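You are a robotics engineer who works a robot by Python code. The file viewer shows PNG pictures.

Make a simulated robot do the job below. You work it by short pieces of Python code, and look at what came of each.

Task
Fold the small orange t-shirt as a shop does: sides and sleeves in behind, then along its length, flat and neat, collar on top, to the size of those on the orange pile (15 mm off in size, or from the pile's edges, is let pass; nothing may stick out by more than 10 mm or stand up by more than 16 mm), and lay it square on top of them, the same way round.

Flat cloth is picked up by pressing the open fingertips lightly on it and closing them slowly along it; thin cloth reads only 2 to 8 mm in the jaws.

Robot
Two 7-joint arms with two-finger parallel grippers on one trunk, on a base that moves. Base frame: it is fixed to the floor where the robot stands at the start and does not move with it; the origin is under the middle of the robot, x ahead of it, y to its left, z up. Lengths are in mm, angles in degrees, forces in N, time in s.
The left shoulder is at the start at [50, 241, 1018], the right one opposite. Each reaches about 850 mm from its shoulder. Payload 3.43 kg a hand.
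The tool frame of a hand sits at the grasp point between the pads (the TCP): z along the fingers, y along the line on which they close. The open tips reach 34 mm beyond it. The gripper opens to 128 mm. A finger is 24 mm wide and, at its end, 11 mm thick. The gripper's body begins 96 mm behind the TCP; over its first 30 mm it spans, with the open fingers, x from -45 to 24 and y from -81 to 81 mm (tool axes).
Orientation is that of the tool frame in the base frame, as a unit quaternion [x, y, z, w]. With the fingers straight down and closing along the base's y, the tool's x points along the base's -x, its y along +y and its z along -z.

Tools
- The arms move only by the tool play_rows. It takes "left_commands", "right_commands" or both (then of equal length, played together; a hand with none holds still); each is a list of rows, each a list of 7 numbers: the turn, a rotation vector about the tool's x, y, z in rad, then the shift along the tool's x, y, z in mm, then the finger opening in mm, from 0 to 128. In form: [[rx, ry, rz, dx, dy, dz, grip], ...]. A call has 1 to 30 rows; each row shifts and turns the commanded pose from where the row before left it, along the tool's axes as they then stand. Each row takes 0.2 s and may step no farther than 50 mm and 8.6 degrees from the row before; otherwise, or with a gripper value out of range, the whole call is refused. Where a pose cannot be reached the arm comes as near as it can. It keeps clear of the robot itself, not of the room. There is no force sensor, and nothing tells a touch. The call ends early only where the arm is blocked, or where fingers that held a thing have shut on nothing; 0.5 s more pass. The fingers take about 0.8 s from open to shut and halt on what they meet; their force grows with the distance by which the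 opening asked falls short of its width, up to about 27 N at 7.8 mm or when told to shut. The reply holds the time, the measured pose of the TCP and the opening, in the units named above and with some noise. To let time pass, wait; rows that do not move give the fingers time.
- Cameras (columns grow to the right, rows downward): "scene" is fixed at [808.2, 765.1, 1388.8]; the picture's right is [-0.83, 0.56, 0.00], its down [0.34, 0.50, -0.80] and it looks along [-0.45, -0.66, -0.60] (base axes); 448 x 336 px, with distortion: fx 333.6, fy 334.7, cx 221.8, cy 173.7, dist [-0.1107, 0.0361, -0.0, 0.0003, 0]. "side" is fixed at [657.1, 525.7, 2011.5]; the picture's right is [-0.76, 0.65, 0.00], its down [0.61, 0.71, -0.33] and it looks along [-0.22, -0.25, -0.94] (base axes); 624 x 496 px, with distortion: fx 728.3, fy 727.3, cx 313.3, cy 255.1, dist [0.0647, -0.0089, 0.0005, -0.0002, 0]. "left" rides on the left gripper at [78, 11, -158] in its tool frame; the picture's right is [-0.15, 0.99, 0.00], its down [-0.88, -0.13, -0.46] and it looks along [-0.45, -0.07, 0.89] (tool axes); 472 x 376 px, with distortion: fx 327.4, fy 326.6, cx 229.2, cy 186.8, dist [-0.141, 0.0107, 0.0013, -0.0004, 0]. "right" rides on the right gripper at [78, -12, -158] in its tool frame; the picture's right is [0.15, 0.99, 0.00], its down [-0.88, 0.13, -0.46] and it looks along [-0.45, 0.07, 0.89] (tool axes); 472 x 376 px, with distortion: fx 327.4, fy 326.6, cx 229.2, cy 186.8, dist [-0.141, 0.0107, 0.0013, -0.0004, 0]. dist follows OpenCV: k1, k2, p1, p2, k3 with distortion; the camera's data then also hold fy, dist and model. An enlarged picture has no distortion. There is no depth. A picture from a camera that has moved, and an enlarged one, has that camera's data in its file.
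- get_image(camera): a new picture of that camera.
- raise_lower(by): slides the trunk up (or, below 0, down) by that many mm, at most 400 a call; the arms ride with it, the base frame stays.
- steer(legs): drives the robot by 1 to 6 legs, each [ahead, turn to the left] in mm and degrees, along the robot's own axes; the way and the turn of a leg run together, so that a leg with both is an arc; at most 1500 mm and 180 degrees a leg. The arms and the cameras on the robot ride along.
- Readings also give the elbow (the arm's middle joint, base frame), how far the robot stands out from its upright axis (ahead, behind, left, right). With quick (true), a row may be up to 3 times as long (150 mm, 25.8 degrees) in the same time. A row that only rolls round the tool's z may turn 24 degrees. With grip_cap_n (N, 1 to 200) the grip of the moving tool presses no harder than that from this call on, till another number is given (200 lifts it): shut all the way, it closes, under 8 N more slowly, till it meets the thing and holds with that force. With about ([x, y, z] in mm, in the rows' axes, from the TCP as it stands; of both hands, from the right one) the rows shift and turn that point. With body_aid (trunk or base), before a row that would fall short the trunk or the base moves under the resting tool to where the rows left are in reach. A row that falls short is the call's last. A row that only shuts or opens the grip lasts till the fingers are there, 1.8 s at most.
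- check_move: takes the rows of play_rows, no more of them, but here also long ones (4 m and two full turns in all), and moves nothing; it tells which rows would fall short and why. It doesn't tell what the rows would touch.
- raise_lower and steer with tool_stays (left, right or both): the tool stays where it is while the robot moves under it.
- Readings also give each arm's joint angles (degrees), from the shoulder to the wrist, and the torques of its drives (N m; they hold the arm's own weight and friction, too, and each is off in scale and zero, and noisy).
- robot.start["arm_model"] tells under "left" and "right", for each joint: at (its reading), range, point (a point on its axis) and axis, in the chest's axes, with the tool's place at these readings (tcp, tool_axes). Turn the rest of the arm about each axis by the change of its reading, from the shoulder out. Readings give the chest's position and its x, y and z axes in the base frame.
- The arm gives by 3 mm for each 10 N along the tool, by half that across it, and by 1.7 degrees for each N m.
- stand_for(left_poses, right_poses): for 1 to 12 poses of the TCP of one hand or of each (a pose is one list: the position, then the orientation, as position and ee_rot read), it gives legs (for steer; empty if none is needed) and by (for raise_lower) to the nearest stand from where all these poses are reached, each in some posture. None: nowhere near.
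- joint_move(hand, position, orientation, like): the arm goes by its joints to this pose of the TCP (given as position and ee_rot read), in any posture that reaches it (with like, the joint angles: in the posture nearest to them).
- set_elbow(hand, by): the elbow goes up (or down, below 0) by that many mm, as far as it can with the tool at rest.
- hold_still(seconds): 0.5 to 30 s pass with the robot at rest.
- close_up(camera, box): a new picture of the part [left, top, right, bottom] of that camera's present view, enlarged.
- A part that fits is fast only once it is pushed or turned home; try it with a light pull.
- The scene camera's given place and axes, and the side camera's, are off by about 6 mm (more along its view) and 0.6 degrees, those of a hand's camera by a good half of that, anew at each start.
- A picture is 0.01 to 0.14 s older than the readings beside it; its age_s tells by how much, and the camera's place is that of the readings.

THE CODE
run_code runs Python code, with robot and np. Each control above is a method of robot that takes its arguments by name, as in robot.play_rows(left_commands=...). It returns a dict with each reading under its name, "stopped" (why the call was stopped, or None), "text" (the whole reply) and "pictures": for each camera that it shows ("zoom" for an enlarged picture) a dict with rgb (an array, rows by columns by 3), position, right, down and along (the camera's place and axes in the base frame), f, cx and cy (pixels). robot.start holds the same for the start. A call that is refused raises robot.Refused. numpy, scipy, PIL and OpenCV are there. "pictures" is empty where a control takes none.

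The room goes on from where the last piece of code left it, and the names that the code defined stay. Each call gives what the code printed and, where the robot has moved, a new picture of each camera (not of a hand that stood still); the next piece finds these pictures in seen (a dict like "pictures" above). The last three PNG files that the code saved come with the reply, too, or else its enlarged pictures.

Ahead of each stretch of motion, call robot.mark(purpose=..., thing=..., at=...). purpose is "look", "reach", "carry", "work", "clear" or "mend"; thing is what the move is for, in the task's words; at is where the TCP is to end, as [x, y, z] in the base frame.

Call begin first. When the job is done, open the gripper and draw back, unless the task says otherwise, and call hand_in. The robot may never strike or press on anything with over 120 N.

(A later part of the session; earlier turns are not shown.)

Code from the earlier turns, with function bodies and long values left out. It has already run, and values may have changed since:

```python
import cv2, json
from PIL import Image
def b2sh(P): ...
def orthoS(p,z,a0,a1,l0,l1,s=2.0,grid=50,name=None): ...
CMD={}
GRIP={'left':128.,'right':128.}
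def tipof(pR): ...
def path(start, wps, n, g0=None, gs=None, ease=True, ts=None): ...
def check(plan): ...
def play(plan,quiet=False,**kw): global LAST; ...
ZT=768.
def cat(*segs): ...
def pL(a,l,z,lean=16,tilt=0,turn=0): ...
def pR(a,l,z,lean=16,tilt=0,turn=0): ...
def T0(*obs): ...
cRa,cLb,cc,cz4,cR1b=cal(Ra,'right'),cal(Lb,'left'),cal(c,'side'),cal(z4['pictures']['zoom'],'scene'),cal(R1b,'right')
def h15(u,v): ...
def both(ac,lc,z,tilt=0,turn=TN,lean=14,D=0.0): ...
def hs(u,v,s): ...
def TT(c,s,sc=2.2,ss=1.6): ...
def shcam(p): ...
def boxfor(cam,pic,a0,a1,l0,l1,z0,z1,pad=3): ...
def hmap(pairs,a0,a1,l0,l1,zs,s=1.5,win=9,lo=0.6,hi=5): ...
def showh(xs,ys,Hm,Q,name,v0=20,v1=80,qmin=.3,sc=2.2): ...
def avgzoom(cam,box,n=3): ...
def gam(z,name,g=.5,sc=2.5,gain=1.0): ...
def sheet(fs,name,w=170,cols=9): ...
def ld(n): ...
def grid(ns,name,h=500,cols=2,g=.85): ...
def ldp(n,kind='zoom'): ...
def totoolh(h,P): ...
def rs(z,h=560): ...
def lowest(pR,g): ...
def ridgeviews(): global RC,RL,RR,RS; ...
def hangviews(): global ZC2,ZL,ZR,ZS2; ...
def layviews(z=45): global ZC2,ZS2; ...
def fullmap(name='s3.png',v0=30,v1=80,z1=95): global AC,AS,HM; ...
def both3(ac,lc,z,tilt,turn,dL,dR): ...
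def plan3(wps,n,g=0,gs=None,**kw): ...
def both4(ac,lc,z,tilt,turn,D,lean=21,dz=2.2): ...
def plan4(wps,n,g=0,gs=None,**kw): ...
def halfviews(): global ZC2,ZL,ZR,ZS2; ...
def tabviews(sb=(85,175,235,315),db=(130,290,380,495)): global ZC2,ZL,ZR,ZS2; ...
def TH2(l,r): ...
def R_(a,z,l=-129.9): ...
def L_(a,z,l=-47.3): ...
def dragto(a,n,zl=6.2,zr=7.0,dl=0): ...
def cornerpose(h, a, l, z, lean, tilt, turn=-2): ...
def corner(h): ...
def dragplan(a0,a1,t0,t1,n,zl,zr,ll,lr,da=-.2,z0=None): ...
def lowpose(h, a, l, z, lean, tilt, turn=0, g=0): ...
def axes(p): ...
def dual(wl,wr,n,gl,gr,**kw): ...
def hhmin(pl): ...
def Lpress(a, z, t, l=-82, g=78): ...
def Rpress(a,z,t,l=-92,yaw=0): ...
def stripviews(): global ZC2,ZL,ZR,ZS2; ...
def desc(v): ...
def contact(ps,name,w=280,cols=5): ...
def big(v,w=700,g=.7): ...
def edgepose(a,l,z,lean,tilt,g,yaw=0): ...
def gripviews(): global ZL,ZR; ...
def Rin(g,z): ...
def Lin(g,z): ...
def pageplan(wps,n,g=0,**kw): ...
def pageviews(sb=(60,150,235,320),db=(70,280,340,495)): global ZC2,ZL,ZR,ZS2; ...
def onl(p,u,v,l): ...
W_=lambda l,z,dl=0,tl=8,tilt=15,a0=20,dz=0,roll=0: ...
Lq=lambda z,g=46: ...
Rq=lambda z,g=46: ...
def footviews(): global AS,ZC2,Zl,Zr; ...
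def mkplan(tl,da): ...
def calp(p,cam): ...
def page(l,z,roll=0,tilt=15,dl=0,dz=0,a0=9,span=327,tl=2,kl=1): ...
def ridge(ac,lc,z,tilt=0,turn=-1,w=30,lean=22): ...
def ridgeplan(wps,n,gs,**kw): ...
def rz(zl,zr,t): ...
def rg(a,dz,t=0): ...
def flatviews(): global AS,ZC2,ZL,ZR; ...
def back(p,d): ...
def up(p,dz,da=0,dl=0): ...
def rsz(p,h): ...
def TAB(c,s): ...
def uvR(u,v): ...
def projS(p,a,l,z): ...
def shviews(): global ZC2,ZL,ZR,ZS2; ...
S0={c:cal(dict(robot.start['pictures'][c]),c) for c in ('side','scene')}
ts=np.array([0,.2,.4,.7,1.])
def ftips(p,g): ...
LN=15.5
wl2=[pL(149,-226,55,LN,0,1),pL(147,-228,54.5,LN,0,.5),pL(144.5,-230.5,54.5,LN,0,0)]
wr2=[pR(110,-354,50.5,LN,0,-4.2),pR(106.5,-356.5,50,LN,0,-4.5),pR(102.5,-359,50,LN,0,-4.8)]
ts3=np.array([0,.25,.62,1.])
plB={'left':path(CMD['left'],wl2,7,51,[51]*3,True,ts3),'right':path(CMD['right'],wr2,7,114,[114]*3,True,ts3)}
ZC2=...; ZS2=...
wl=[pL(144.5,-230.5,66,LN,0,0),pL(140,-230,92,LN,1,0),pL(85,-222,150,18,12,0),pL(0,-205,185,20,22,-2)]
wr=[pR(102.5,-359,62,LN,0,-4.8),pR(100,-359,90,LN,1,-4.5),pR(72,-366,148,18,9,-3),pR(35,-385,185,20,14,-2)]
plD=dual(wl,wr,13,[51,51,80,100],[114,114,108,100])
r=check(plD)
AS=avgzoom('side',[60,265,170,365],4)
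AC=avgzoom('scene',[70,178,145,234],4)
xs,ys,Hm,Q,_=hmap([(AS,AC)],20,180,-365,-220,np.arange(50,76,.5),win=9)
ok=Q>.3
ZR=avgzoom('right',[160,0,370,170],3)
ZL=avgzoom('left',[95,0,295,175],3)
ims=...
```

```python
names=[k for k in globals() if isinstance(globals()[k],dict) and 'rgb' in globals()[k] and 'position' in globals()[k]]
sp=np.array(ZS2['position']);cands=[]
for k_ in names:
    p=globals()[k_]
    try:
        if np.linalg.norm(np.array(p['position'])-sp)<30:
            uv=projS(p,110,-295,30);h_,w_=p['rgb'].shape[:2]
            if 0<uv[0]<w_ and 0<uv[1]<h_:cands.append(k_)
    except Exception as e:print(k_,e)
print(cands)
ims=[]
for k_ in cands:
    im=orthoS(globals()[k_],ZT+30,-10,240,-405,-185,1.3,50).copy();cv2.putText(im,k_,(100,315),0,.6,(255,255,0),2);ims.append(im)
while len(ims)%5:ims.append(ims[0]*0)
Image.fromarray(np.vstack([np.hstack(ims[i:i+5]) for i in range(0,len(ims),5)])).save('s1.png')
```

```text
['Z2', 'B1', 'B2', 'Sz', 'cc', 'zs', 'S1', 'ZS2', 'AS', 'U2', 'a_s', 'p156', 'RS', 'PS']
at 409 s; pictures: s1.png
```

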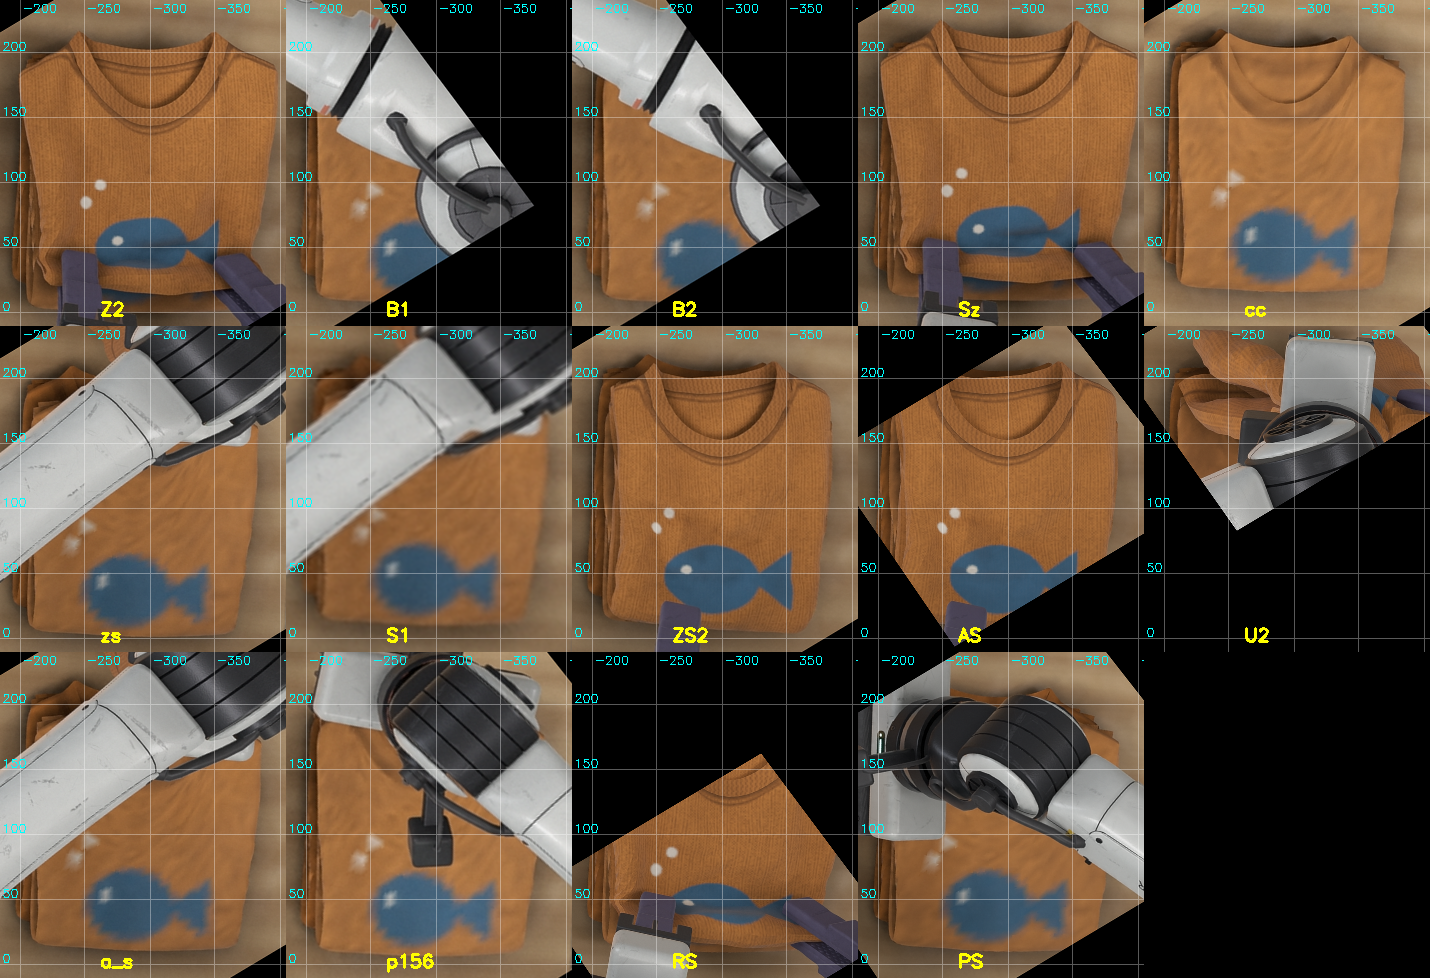

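```python
ims=[orthoS(globals()[k_],ZT+30,-10,240,-405,-185,2.2,20) for k_ in ('cc','p156','PS')]
Image.fromarray(np.hstack(ims)).save('s1.png')
cp=np.array(ZC2['position']);c2=[]
for k_ in names:
    p=globals()[k_]
    if np.linalg.norm(np.array(p['position'])-cp)<30:
        uv=projS(p,150,-295,30);h_,w_=p['rgb'].shape[:2]
        if 0<uv[0]<w_ and 0<uv[1]<h_:c2.append(k_)
print(c2)
ims=[]
for k_ in c2:
    im=orthoS(globals()[k_],ZT+30,-10,240,-405,-185,1.3,50).copy();cv2.putText(im,k_,(100,315),0,.6,(255,255,0),2);ims.append(im)
while len(ims)%5:ims.append(ims[0]*0)
Image.fromarray(np.vstack([np.hstack(ims[i:i+5]) for i in range(0,len(ims),5)])).save('s2.png')
```

```text
['zz', 'sc', 'p_', 'Z3', 'Cz', 'cz4', 'Z3b', 'zc', 'C0', 'C1', 'ZC', 'ZC2', 'Z', 'ZC3', 'ZC4', 'AC', 'a_c', 'p157', 'A1', 'PC', 'ZA']
at 409 s; pictures: s1.png, s2.png
```

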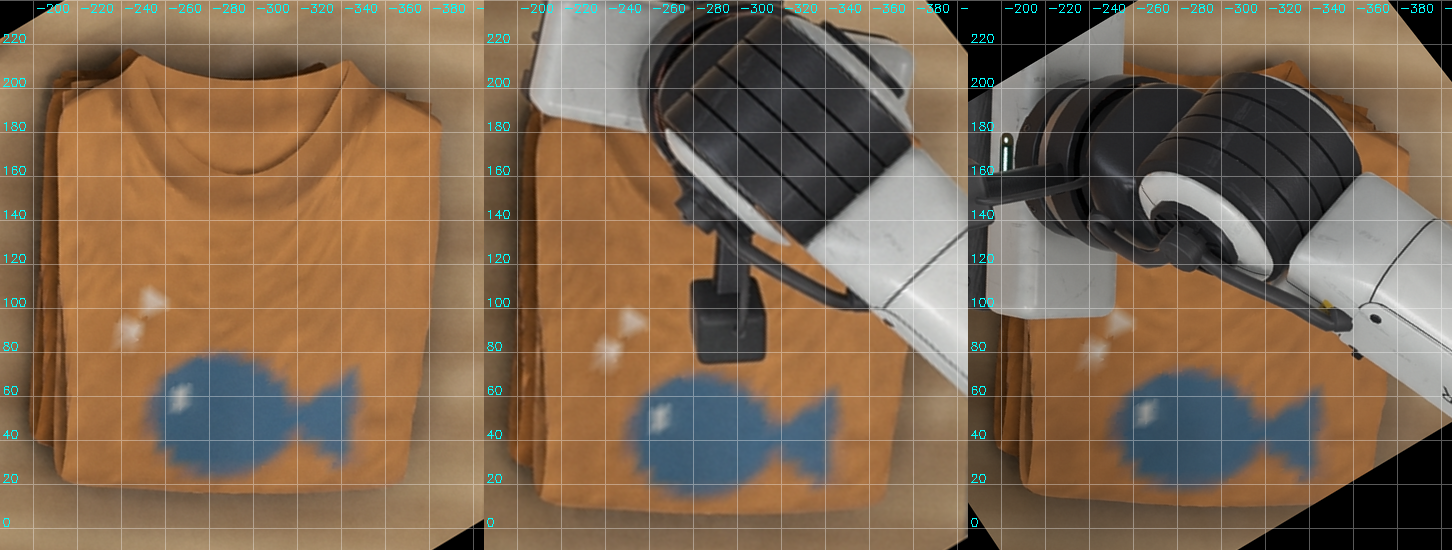

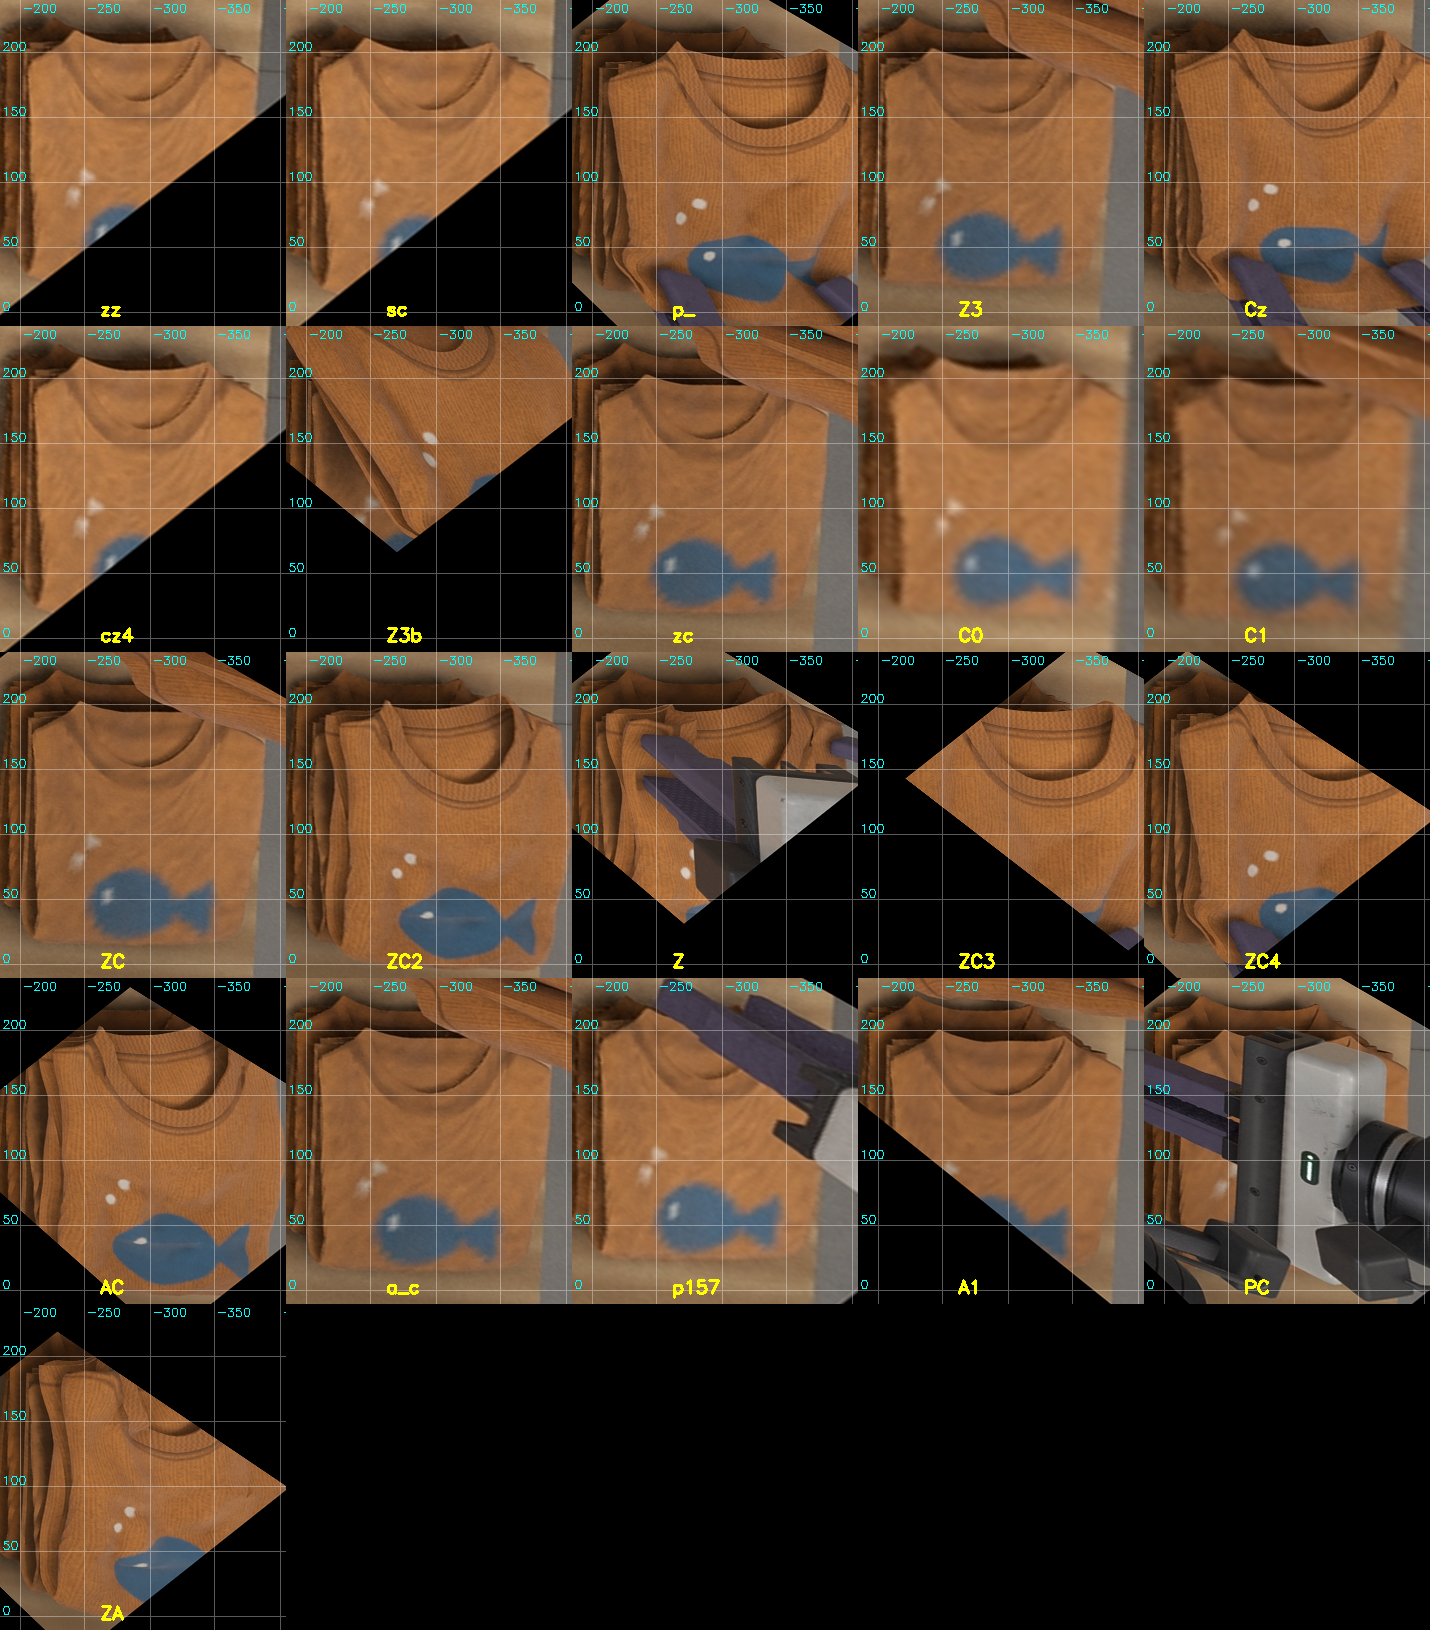

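```python
ZA=avgzoom('scene',[64,200,108,246],5);gam(ZA,'s1.png',.55,2.6,1.2)
print(ZA['rgb'].shape)
for n,q in {'topR':(197,-341,24),'topL':(201,-247.5,24),'topR28':(197,-341,28),'topL28':(201,-247.5,28),'top back neck':(191,-295,24),'lowR':(212,-341,9),'myR':(213,-335,43)}.items():print(n,((projS(ZA,*q)+.5)*2.6).round())
ZB=avgzoom('scene',[125,185,160,222],5);gam(ZB,'s2.png',.7,2.4,1.15)
Z2_=avgzoom('side',[160,268,200,322],4);gam(Z2_,'s3.png',.7,1.6,1.15)
```

```text
(333, 448, 3)
topR [297. 339.]
topL [668. 666.]
topR28 [290. 319.]
topL28 [661. 645.]
top back neck [526. 462.]
lowR [229. 476.]
myR [178. 324.]
at 409 s; pictures: s1.png, s2.png, s3.png
```

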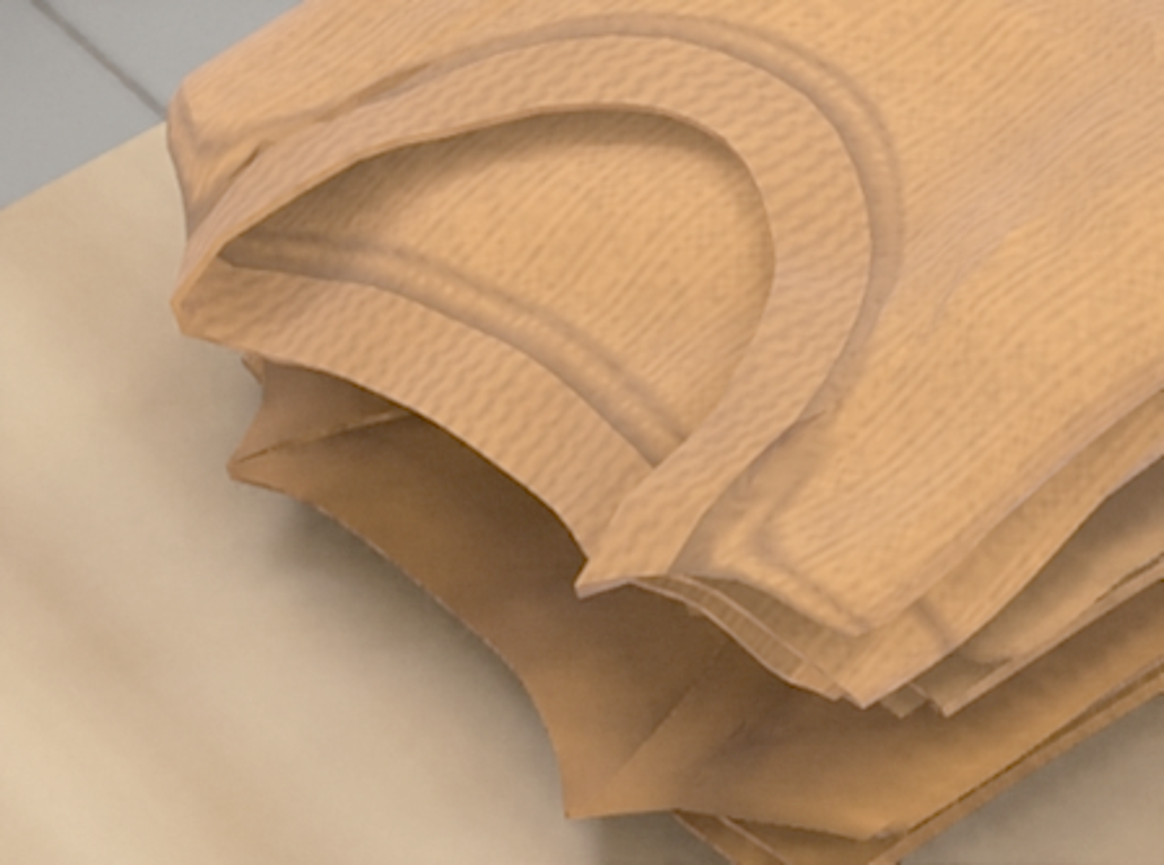

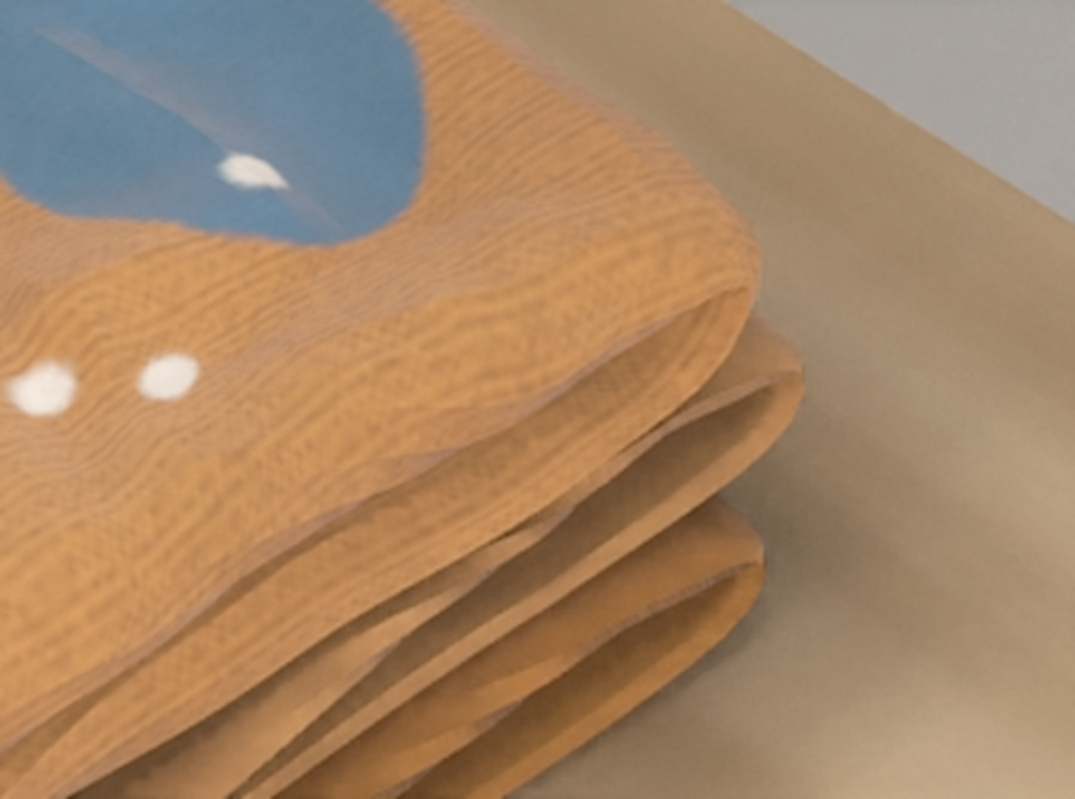

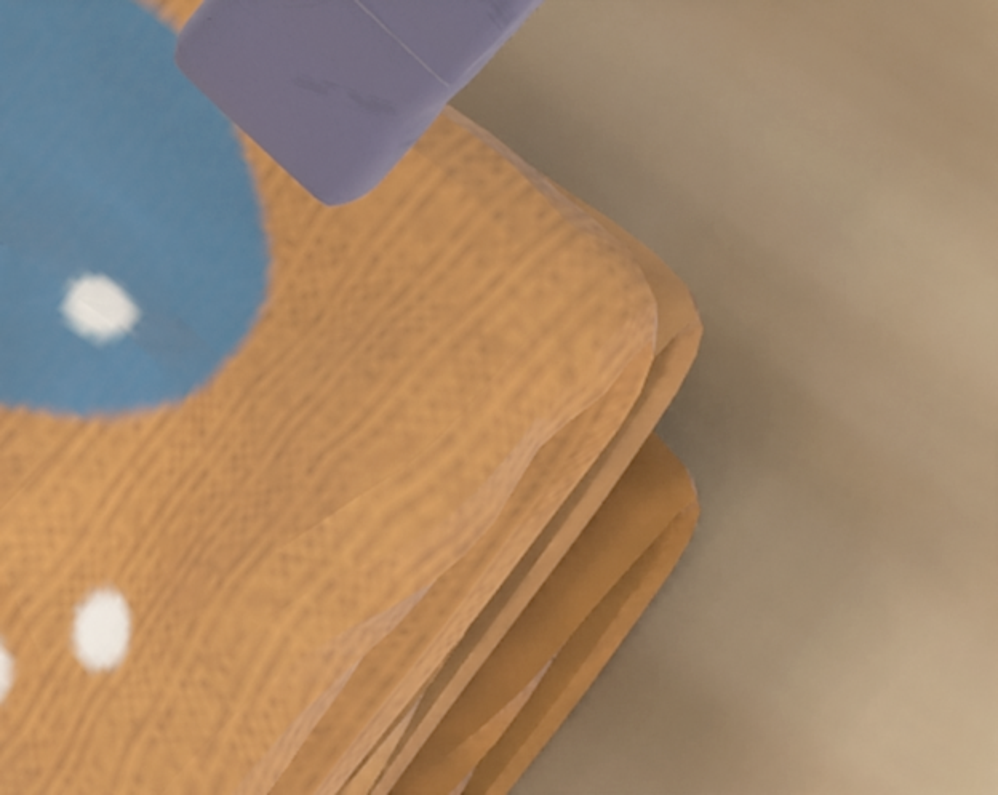

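```python
ZH=avgzoom('scene',[0,120,140,270],3);gam(ZH,'s1.png',.9,2.2,1.1)
def bp(p,u,v,z):
    d=np.array(p['along'])+np.array(p['right'])*(u-p['cx'])/p['f']+np.array(p['down'])*(v-p['cy'])/p['f'];o=np.array(p['position'])
    X=o+d*(ZT+z-o[2])/d[2];P=b2sh(X);P[2]-=ZT;return P.round(1)
for z in (24,28,32,36):print(z,'tip before',bp(ZH,*hs(537,546,2.2),z),'bit now',bp(ZA,*hs(692,612,2.6),z))
for z in (22,26):
    print(z,'corner before',bp(ZH,*hs(615,555,2.2),z),bp(ZH,*hs(590,569,2.2),z),'now',bp(ZA,*hs(945,715,2.6),z),bp(ZA,*hs(900,716,2.6),z))
print('near-left ends: top',T0((ZB,*hs(803,378,2.4)),(Z2_,*hs(700,330,1.6))),'lower',T0((ZB,*hs(764,562,2.4)),(Z2_,*hs(697,505,1.6))),'mine',T0((ZB,*hs(756,290,2.4)),(Z2_,*hs(655,330,1.6))))
```

```text
24 tip before [ 198.  -253.7   24. ] bit now [ 193.3 -253.2   24. ]
28 tip before [ 199.6 -249.8   28. ] bit now [ 195.  -249.3   28. ]
32 tip before [ 201.2 -245.9   32. ] bit now [ 196.6 -245.3   32. ]
36 tip before [ 202.8 -241.9   36. ] bit now [ 198.3 -241.4   36. ]
22 corner before [ 175.9 -218.6   22. ] [ 189.7 -220.7   22. ] now [ 182.8 -213.4   22. ] [ 186.5 -217.9   22. ]
26 corner before [ 177.6 -214.9   26. ] [ 191.4 -217.    26. ] now [ 184.5 -209.7   26. ] [ 188.2 -214.2   26. ]
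near-left ends: top (array([  18.2, -211.2,   25.8]), array([0., 0.])) lower (array([  33.8, -204.3,    9.7]), array([0., 0.])) mine (array([  24.2, -209.9,   45.3]), array([0.1, 0.1]))
at 409 s; pictures: s1.png
```

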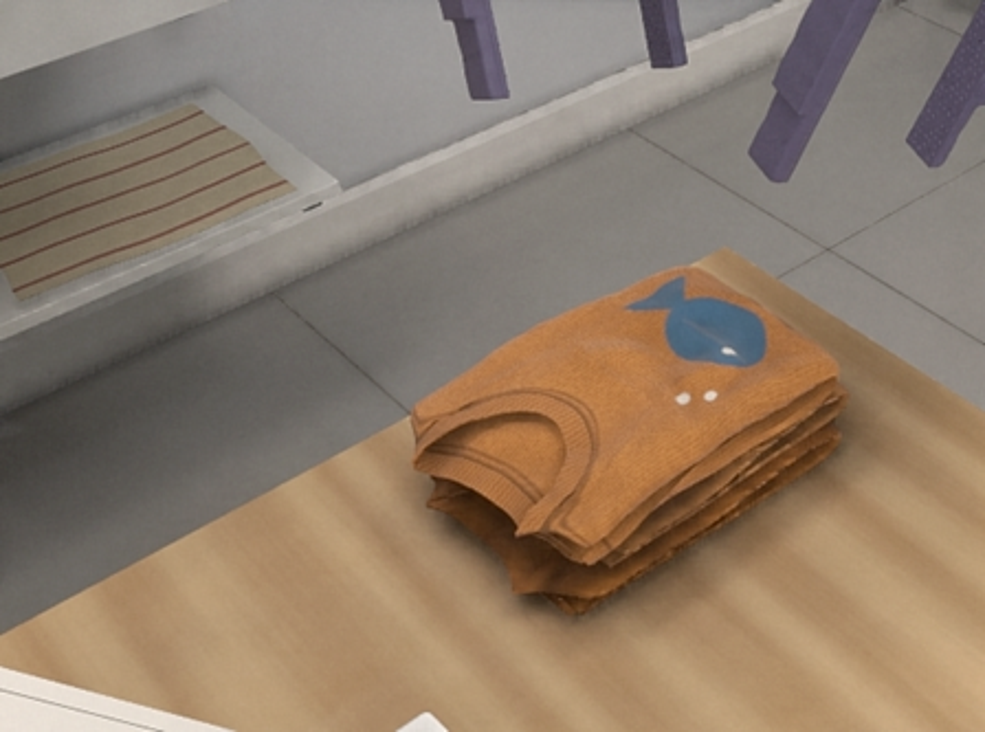

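```python
LN=17
wl=[pL(25,-222,140,19,14,-2),pL(52,-240,90,LN,3,-2),pL(60,-243,68,LN,0,-2)]
wr=[pR(48,-365,140,19,9,-2),pR(61,-346,90,LN,2,-2),pR(64,-342,68,LN,0,-2)]
wl2=[pL(60,-243,56,LN,0,-2),pL(59.7,-243,51.5,LN,0,-2),pL(57,-243,51,LN,0,-2),pL(54,-243,51,LN,0,-2)]
wr2=[pR(64,-342,56,LN,0,-2),pR(63.5,-342,51,LN,0,-2),pR(58,-342.5,50.5,LN,0,-2),pR(52,-343,50.5,LN,0,-2)]
plA=dual(wl,wr,10,[45,20,20],[45,20,20])
sv=dict(CMD),dict(GRIP)
for h in plA:CMD[h]=plA[h][0][-1];GRIP[h]=plA[h][1][-1]
plB={'left':path(CMD['left'],wl2,10,20,[20]*4,True,ts),'right':path(CMD['right'],wr2,10,20,[20]*4,True,ts)}
CMD.update(sv[0]);GRIP.update(sv[1])
pl={h:cat(plA[h],plB[h]) for h in plA}
r=check(pl);print(hhmin(pl),np.round(plA['right'][1]))
print(ftips(wl2[-1],20),lowest(wl2[-1],20),ftips(wr2[-1],20),lowest(wr2[-1],20))
print([tipof(p).round(1).tolist() for p in plB['right'][0]])
```

```text
left_commands 20 max step 20.2 3.8
right_commands 20 max step 18.5 2.5
every row is in reach
36 [93. 79. 59. 43. 34. 26. 20. 20. 20. 20.]
[[69.5, -243.5, 51.0], [38.5, -242.5, 51.0]] [  75.4 -232.3   47.5] [[36.5, -342.5, 50.5], [67.5, -343.5, 50.5]] [  30.6 -353.7   47. ]
[[64.0, -342.0, 65.7], [64.0, -342.0, 61.8], [64.0, -342.0, 56.5], [63.8, -342.0, 51.9], [62.3, -342.1, 50.7], [58.6, -342.4, 50.5], [55.8, -342.7, 50.5], [53.8, -342.9, 50.5], [52.6, -343.0, 50.5], [52.0, -343.0, 50.5]]
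at 409 s; pictures: scene, side
```

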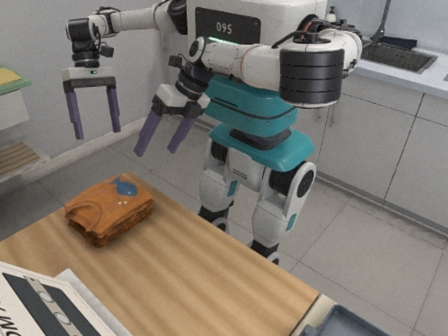

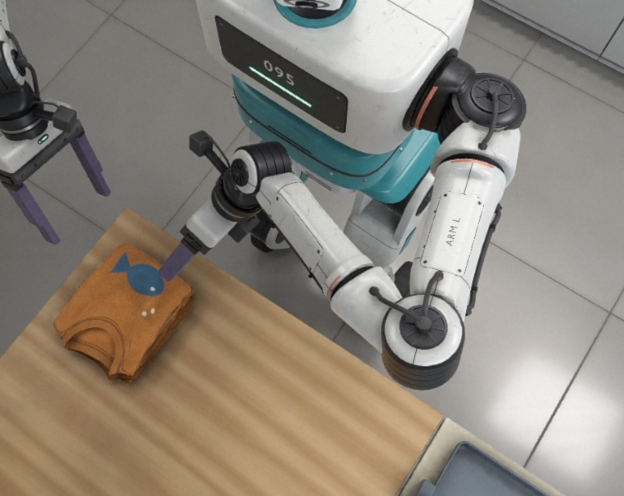

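```python
robot.mark(purpose='reach',thing='top half of the small orange t-shirt',at=list(map(float,plA['right'][0][-1][0])))
play(plA,quiet=True)
robot.mark(purpose='work',thing='top half of the small orange t-shirt',at=list(map(float,plB['right'][0][-1][0])))
play(plB)
def fin():
    global ZC2,ZS2,ZL,ZR
    ZC2=avgzoom('scene',[45,160,175,265],2);gam(ZC2,'s1.png',.9,2.2,1.1)
    ZS2=avgzoom('side',[25,235,205,400],2);gam(ZS2,'s2.png',.9,1.6,1.1)
    ZL=avgzoom('left',[0,0,372,280],2);ZR=avgzoom('right',[100,0,472,280],2)
    Image.fromarray(np.hstack([orthoS(p,ZT+49,-10,230,-405,-185,2.3,20) for p in (ZL,ZR,ZS2)])).save('s3.png')
fin()
```

```text
left tip [  54.6 -242.5   49.6] err [ 0.6  0.4 -1.3] rot [ 0.2 -0.1 -0.2] gap 20.2 q [  83.   13. -104.   93.  -97.   58.   -6.] tq [12.43, -1.03, 9.97, 1.56, 0.03, -0.36, 0.01]
right tip [  53.  -343.1   49.4] err [ 0.9 -0.  -1.1] rot [-0.1 -0.1 -0. ] gap 20.0 q [  54.   51.  -68.  107. -101.   77.  -42.] tq [10.08, 2.53, 5.76, 1.85, 0.29, -0.04, 0.06]
clock 413.8 stopped None chest [208.9, 61.8, 1200.5] [209.6, 61.7, 13.8]
at 417 s; pictures: scene, right, left, side, s1.png, s2.png, s3.png
```

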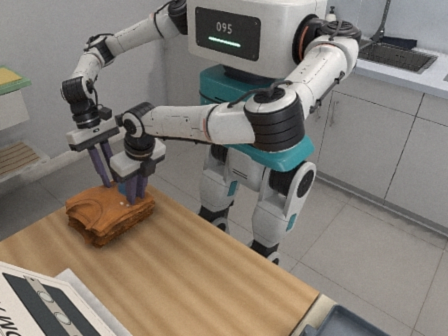

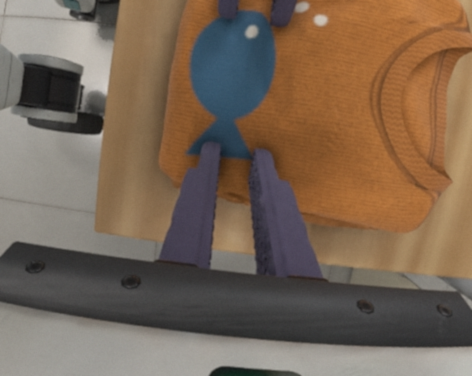

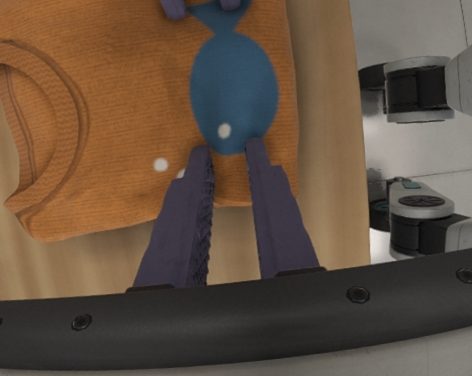

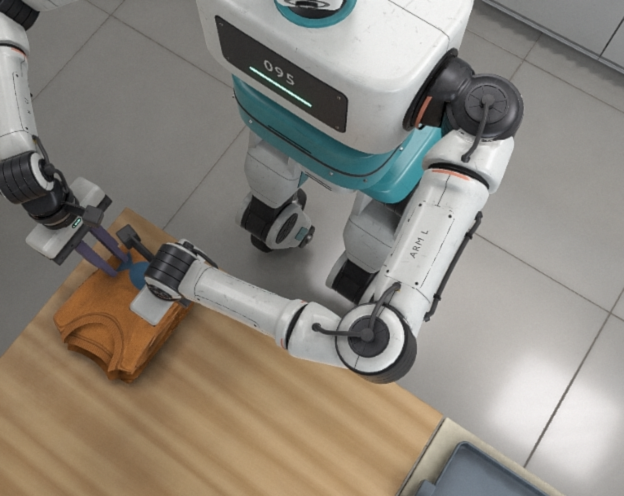

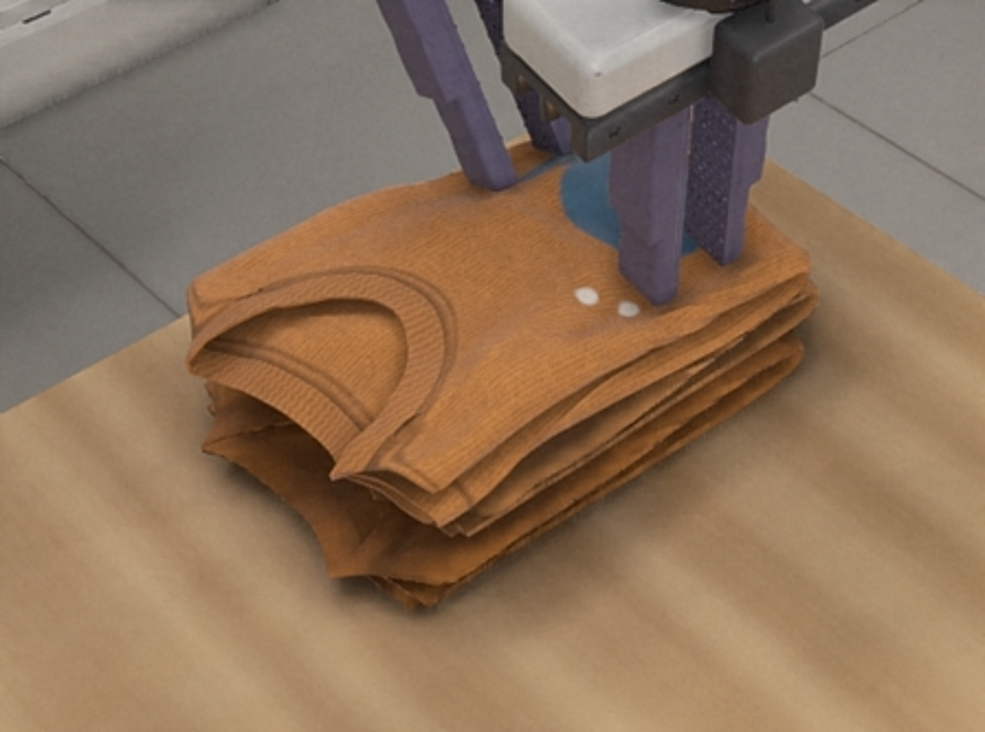

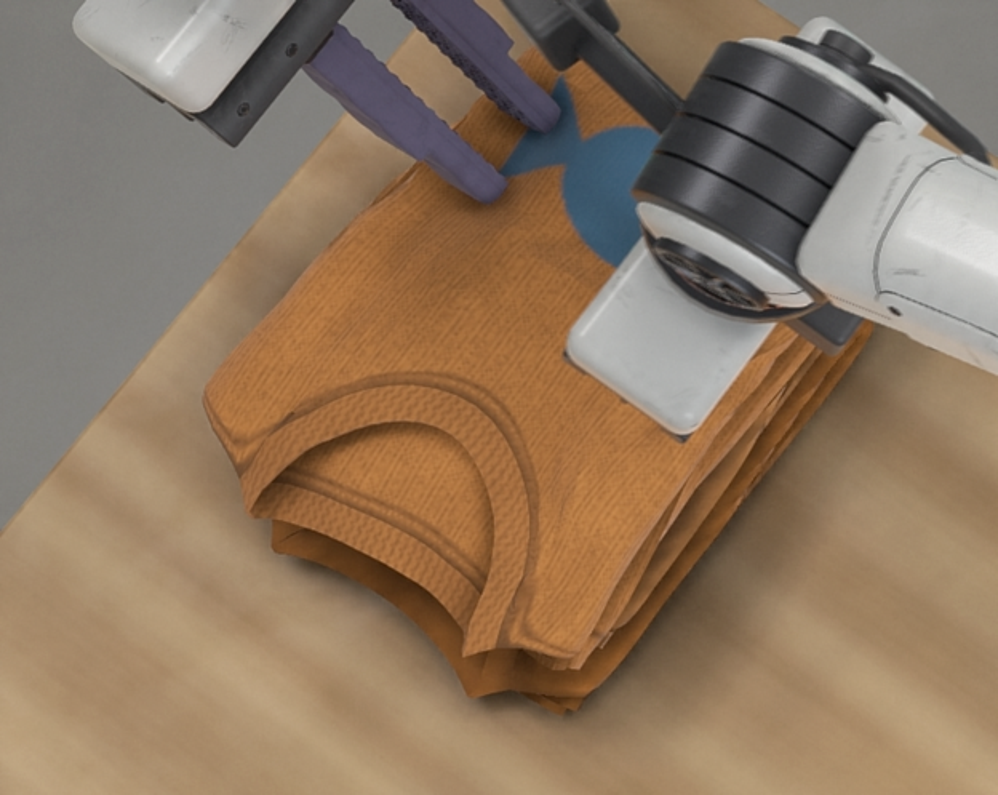

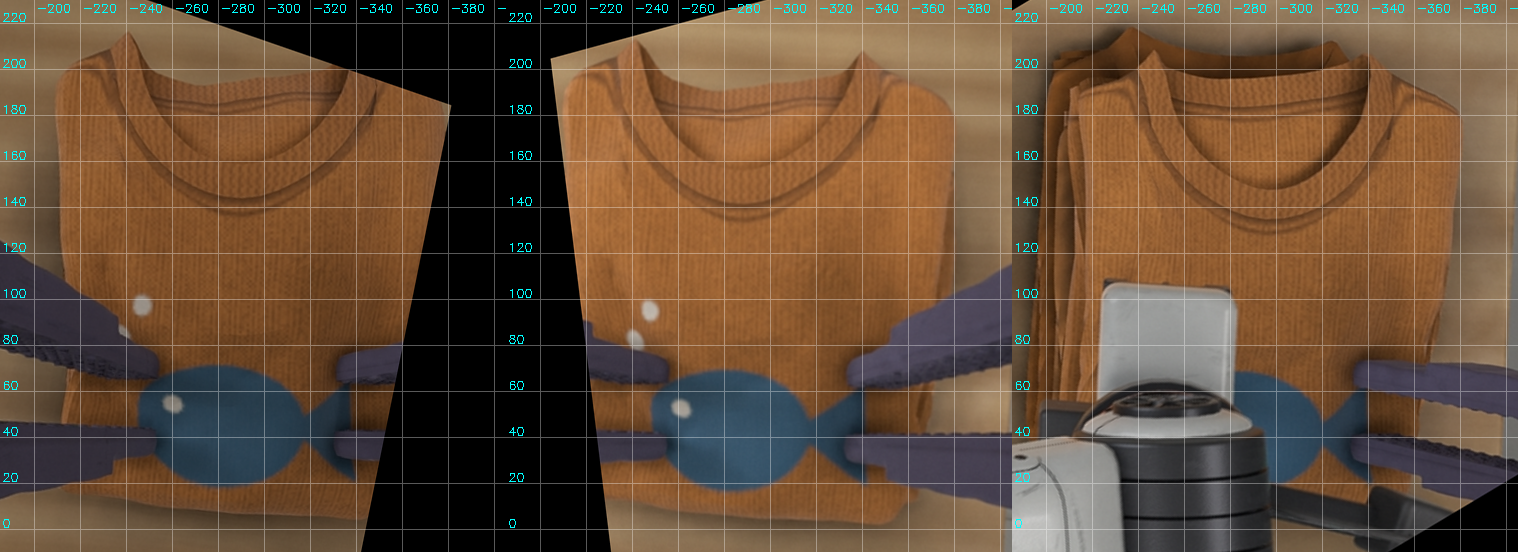

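```python
wl=[pL(54,-243,63,LN,0,-2),pL(52,-241,90,LN,1,-2),pL(28,-220,150,19,12,-2),pL(-12,-195,190,20,22,-2)]
wr=[pR(52,-343,63,LN,0,-2),pR(51,-345,90,LN,1,-2),pR(44,-366,150,19,8,-2),pR(35,-385,190,20,14,-2)]
plD=dual(wl,wr,11,[20,20,70,100],[20,20,70,100])
r=check(plD);print(hhmin(plD),[tipof(p).round().tolist() for p in plD['right'][0][:4]],np.round(plD['left'][1]))
if 'every row is in reach' in r['text'] and hhmin(plD)>=24:
    robot.mark(purpose='clear',thing='small orange t-shirt',at=list(map(float,plD['left'][0][-1][0])))
    play(plD)
    layviews(52);fullmap(v0=45,v1=75,z1=90)
```

```text
left_commands 11 max step 22.1 3.9
right_commands 11 max step 19.4 2.5
every row is in reach
37 [[52.0, -343.0, 57.0], [52.0, -343.0, 71.0], [51.0, -345.0, 90.0], [50.0, -349.0, 108.0]] [ 20.  20.  24.  40.  55.  70.  81.  89.  95.  99. 100.]
left tip [ -12.  -194.7  189.1] err [ 0.1  0.4 -0.9] rot [-0.1  0.2 -0.2] gap 99.4 q [ 100.   23. -100.  136. -117.   70.   28.] tq [9.59, 0.87, 8.6, 0.25, -0.38, -0.24, 0.0]
right tip [  35.3 -384.4  187.8] err [ 0.4  0.6 -2.2] rot [ 0.1  0.3 -0.1] gap 99.2 q [ 61.  71. -57. 127. -91.  75. -43.] tq [8.01, 3.48, 5.91, -0.23, 0.22, -0.33, -0.03]
clock 423.8 stopped None chest [208.9, 61.7, 1200.1] [209.6, 61.7, 13.8]
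at 424 s; pictures: scene, right, left, side, s1.png, s2.png, s3.png
```

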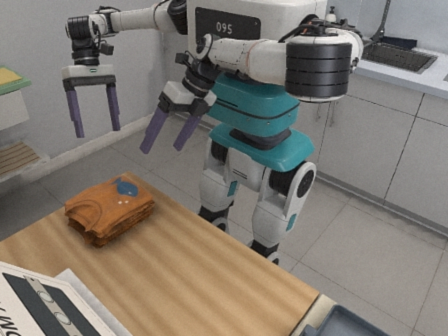

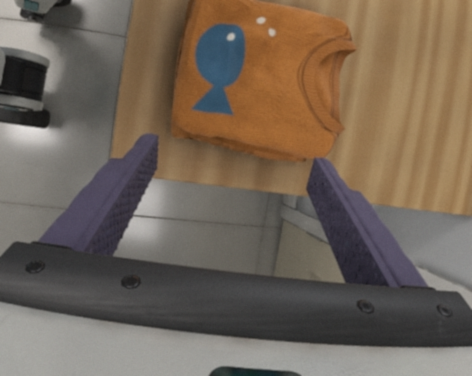

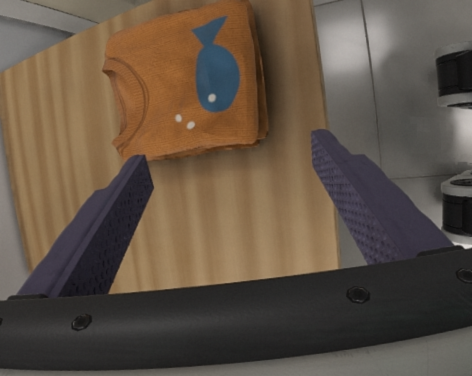

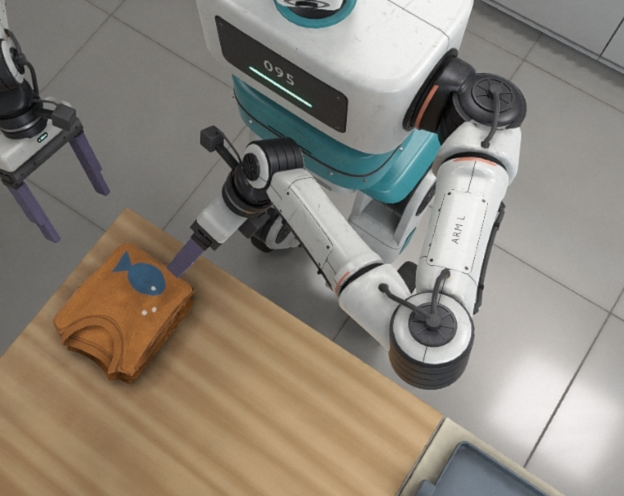

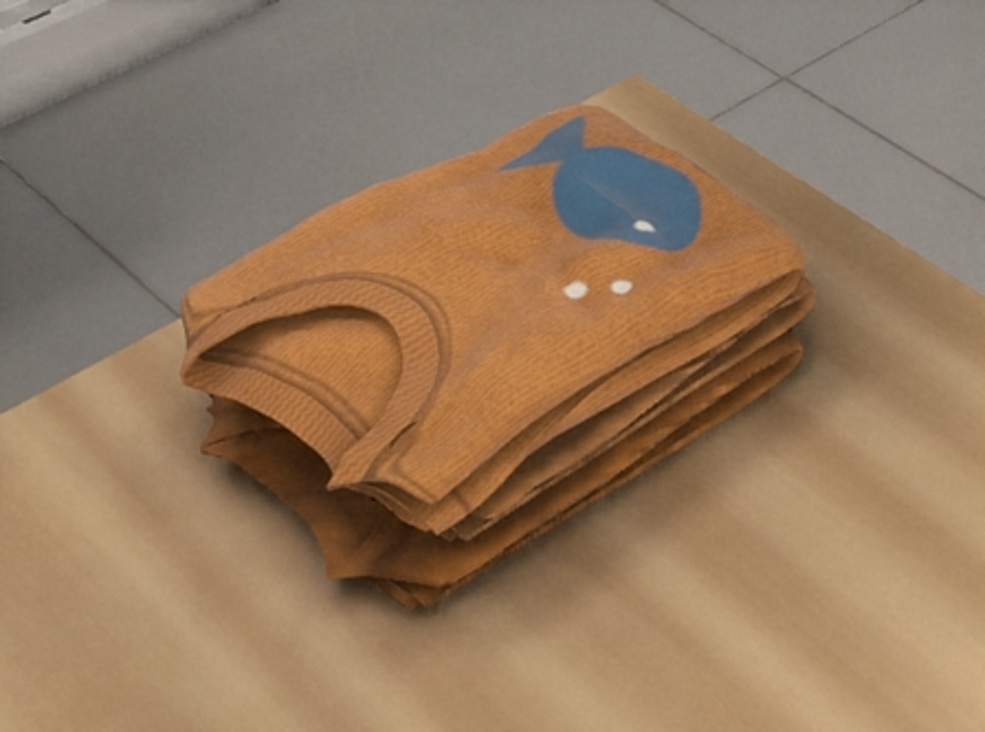

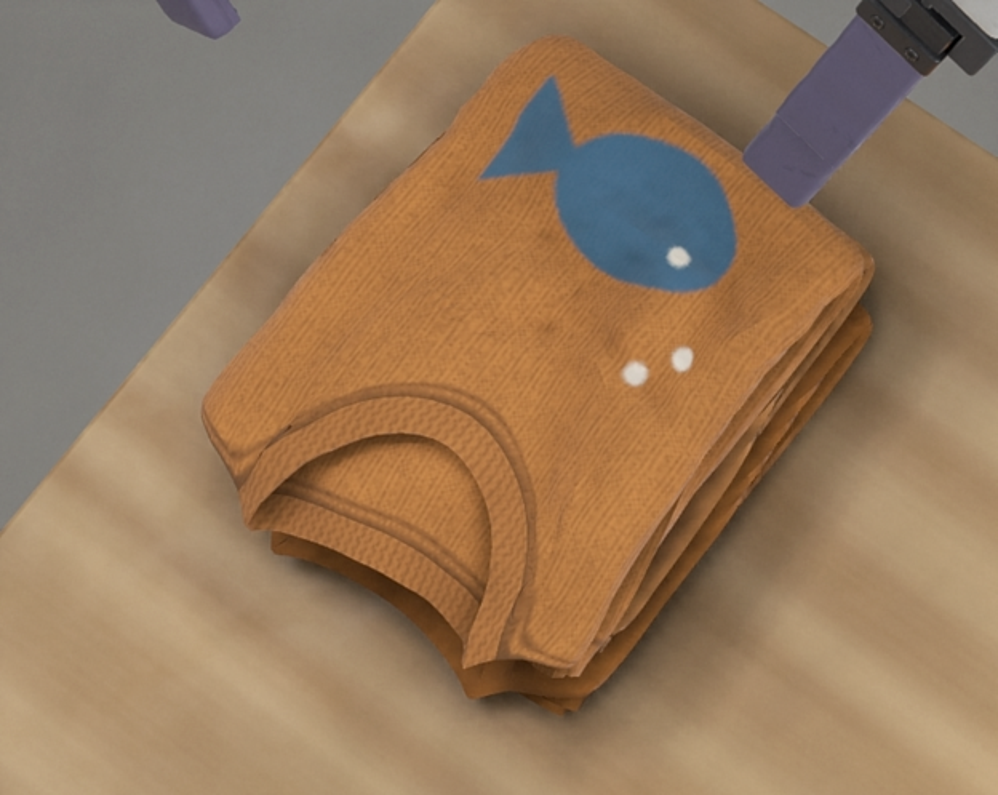

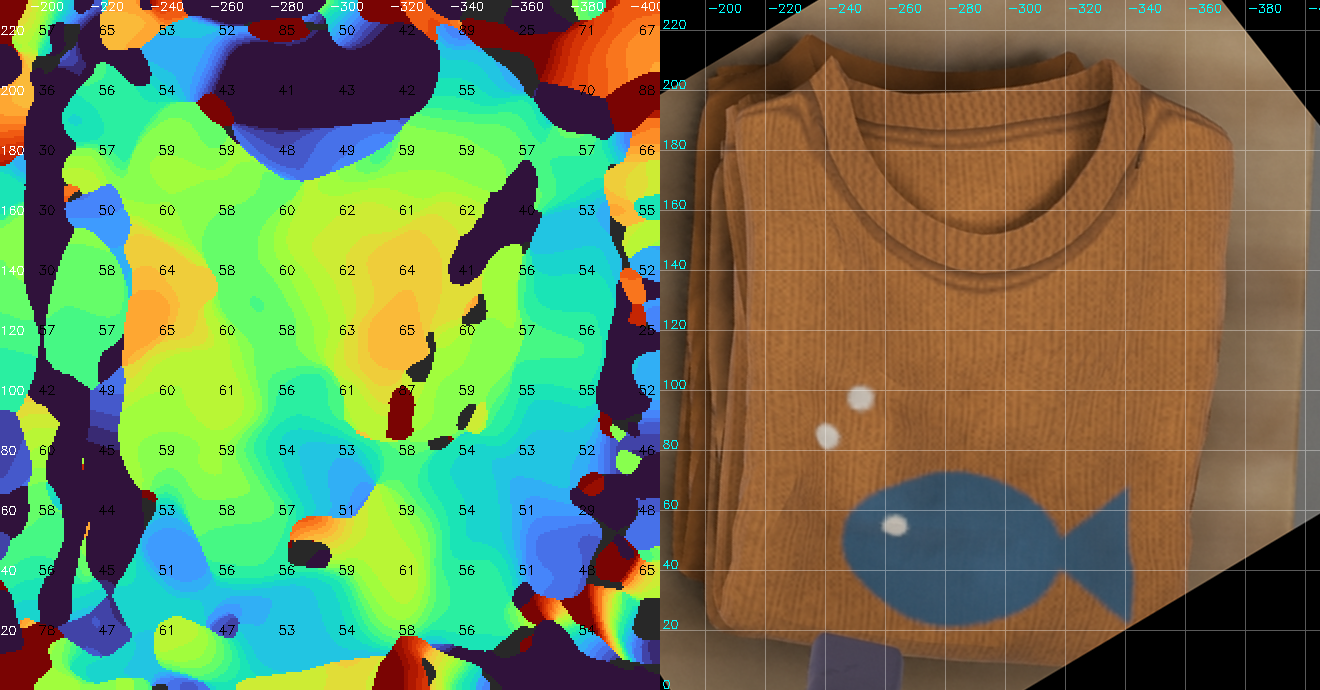

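```python
for n,(c,s) in {'rtip':((181,379),(246,527)),'ltip':((327,488),(464,668)),'rsh':((181,306),(201,410)),'lsh':((431,504),(572,667)),'hem_l':((437,535),(581,677)),'lowtipL':((331,578),(472,697)),'lowtipR':((202,450),(271,550))}.items():
    print(n,TT(c,s,2.2,1.6))
AS=avgzoom('side',[60,265,170,365],4);AC=avgzoom('scene',[70,178,145,234],4)
xs,ys,Hm,Q,_=hmap([(AS,AC)],20,180,-365,-220,np.arange(48,76,.5),win=9)
ok=Q>.3;print('median',np.median(Hm[ok]),'pct',np.percentile(Hm[ok],[5,25,75,95,99]))
ZA=avgzoom('scene',[64,200,108,246],5);gam(ZA,'s1.png',.55,2.4,1.2)
ZR=avgzoom('right',[160,0,370,170],3);ZL=avgzoom('left',[90,0,290,175],3)
Image.fromarray(np.hstack([rsz(ZL,600),rsz(ZR,600)])).save('s2.png')
ims=[orthoS(cc,ZT+30,-10,240,-405,-185,2.2,20),orthoS(ZS2,ZT+46,-10,240,-405,-185,2.2,20),orthoS(ZR,ZT+46,-10,240,-405,-185,2.2,20)]
Image.fromarray(np.hstack(ims)).save('s3.png')
```

```text
rtip (array([ 210.5, -338.6,   46.6]), array([0., 0.]))
ltip (array([ 211.4, -242.8,   52.8]), array([0.1, 0.1]))
rsh (array([ 186. , -380. ,   42.1]), array([0.9, 0.9]))
lsh (array([ 192. , -212.7,   48.4]), array([0.1, 0.1]))
hem_l (array([ 193.1, -212.7,   33.7]), array([0.1, 0.1]))
lowtipL (array([ 217.9, -249.5,    7.6]), array([0., 0.]))
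lowtipR (array([ 212.1, -341.3,    9.1]), array([0.3, 0.3]))
median 59.0 pct [51.5 56.5 61.5 65.  73. ]
at 424 s; pictures: s1.png, s2.png, s3.png
```

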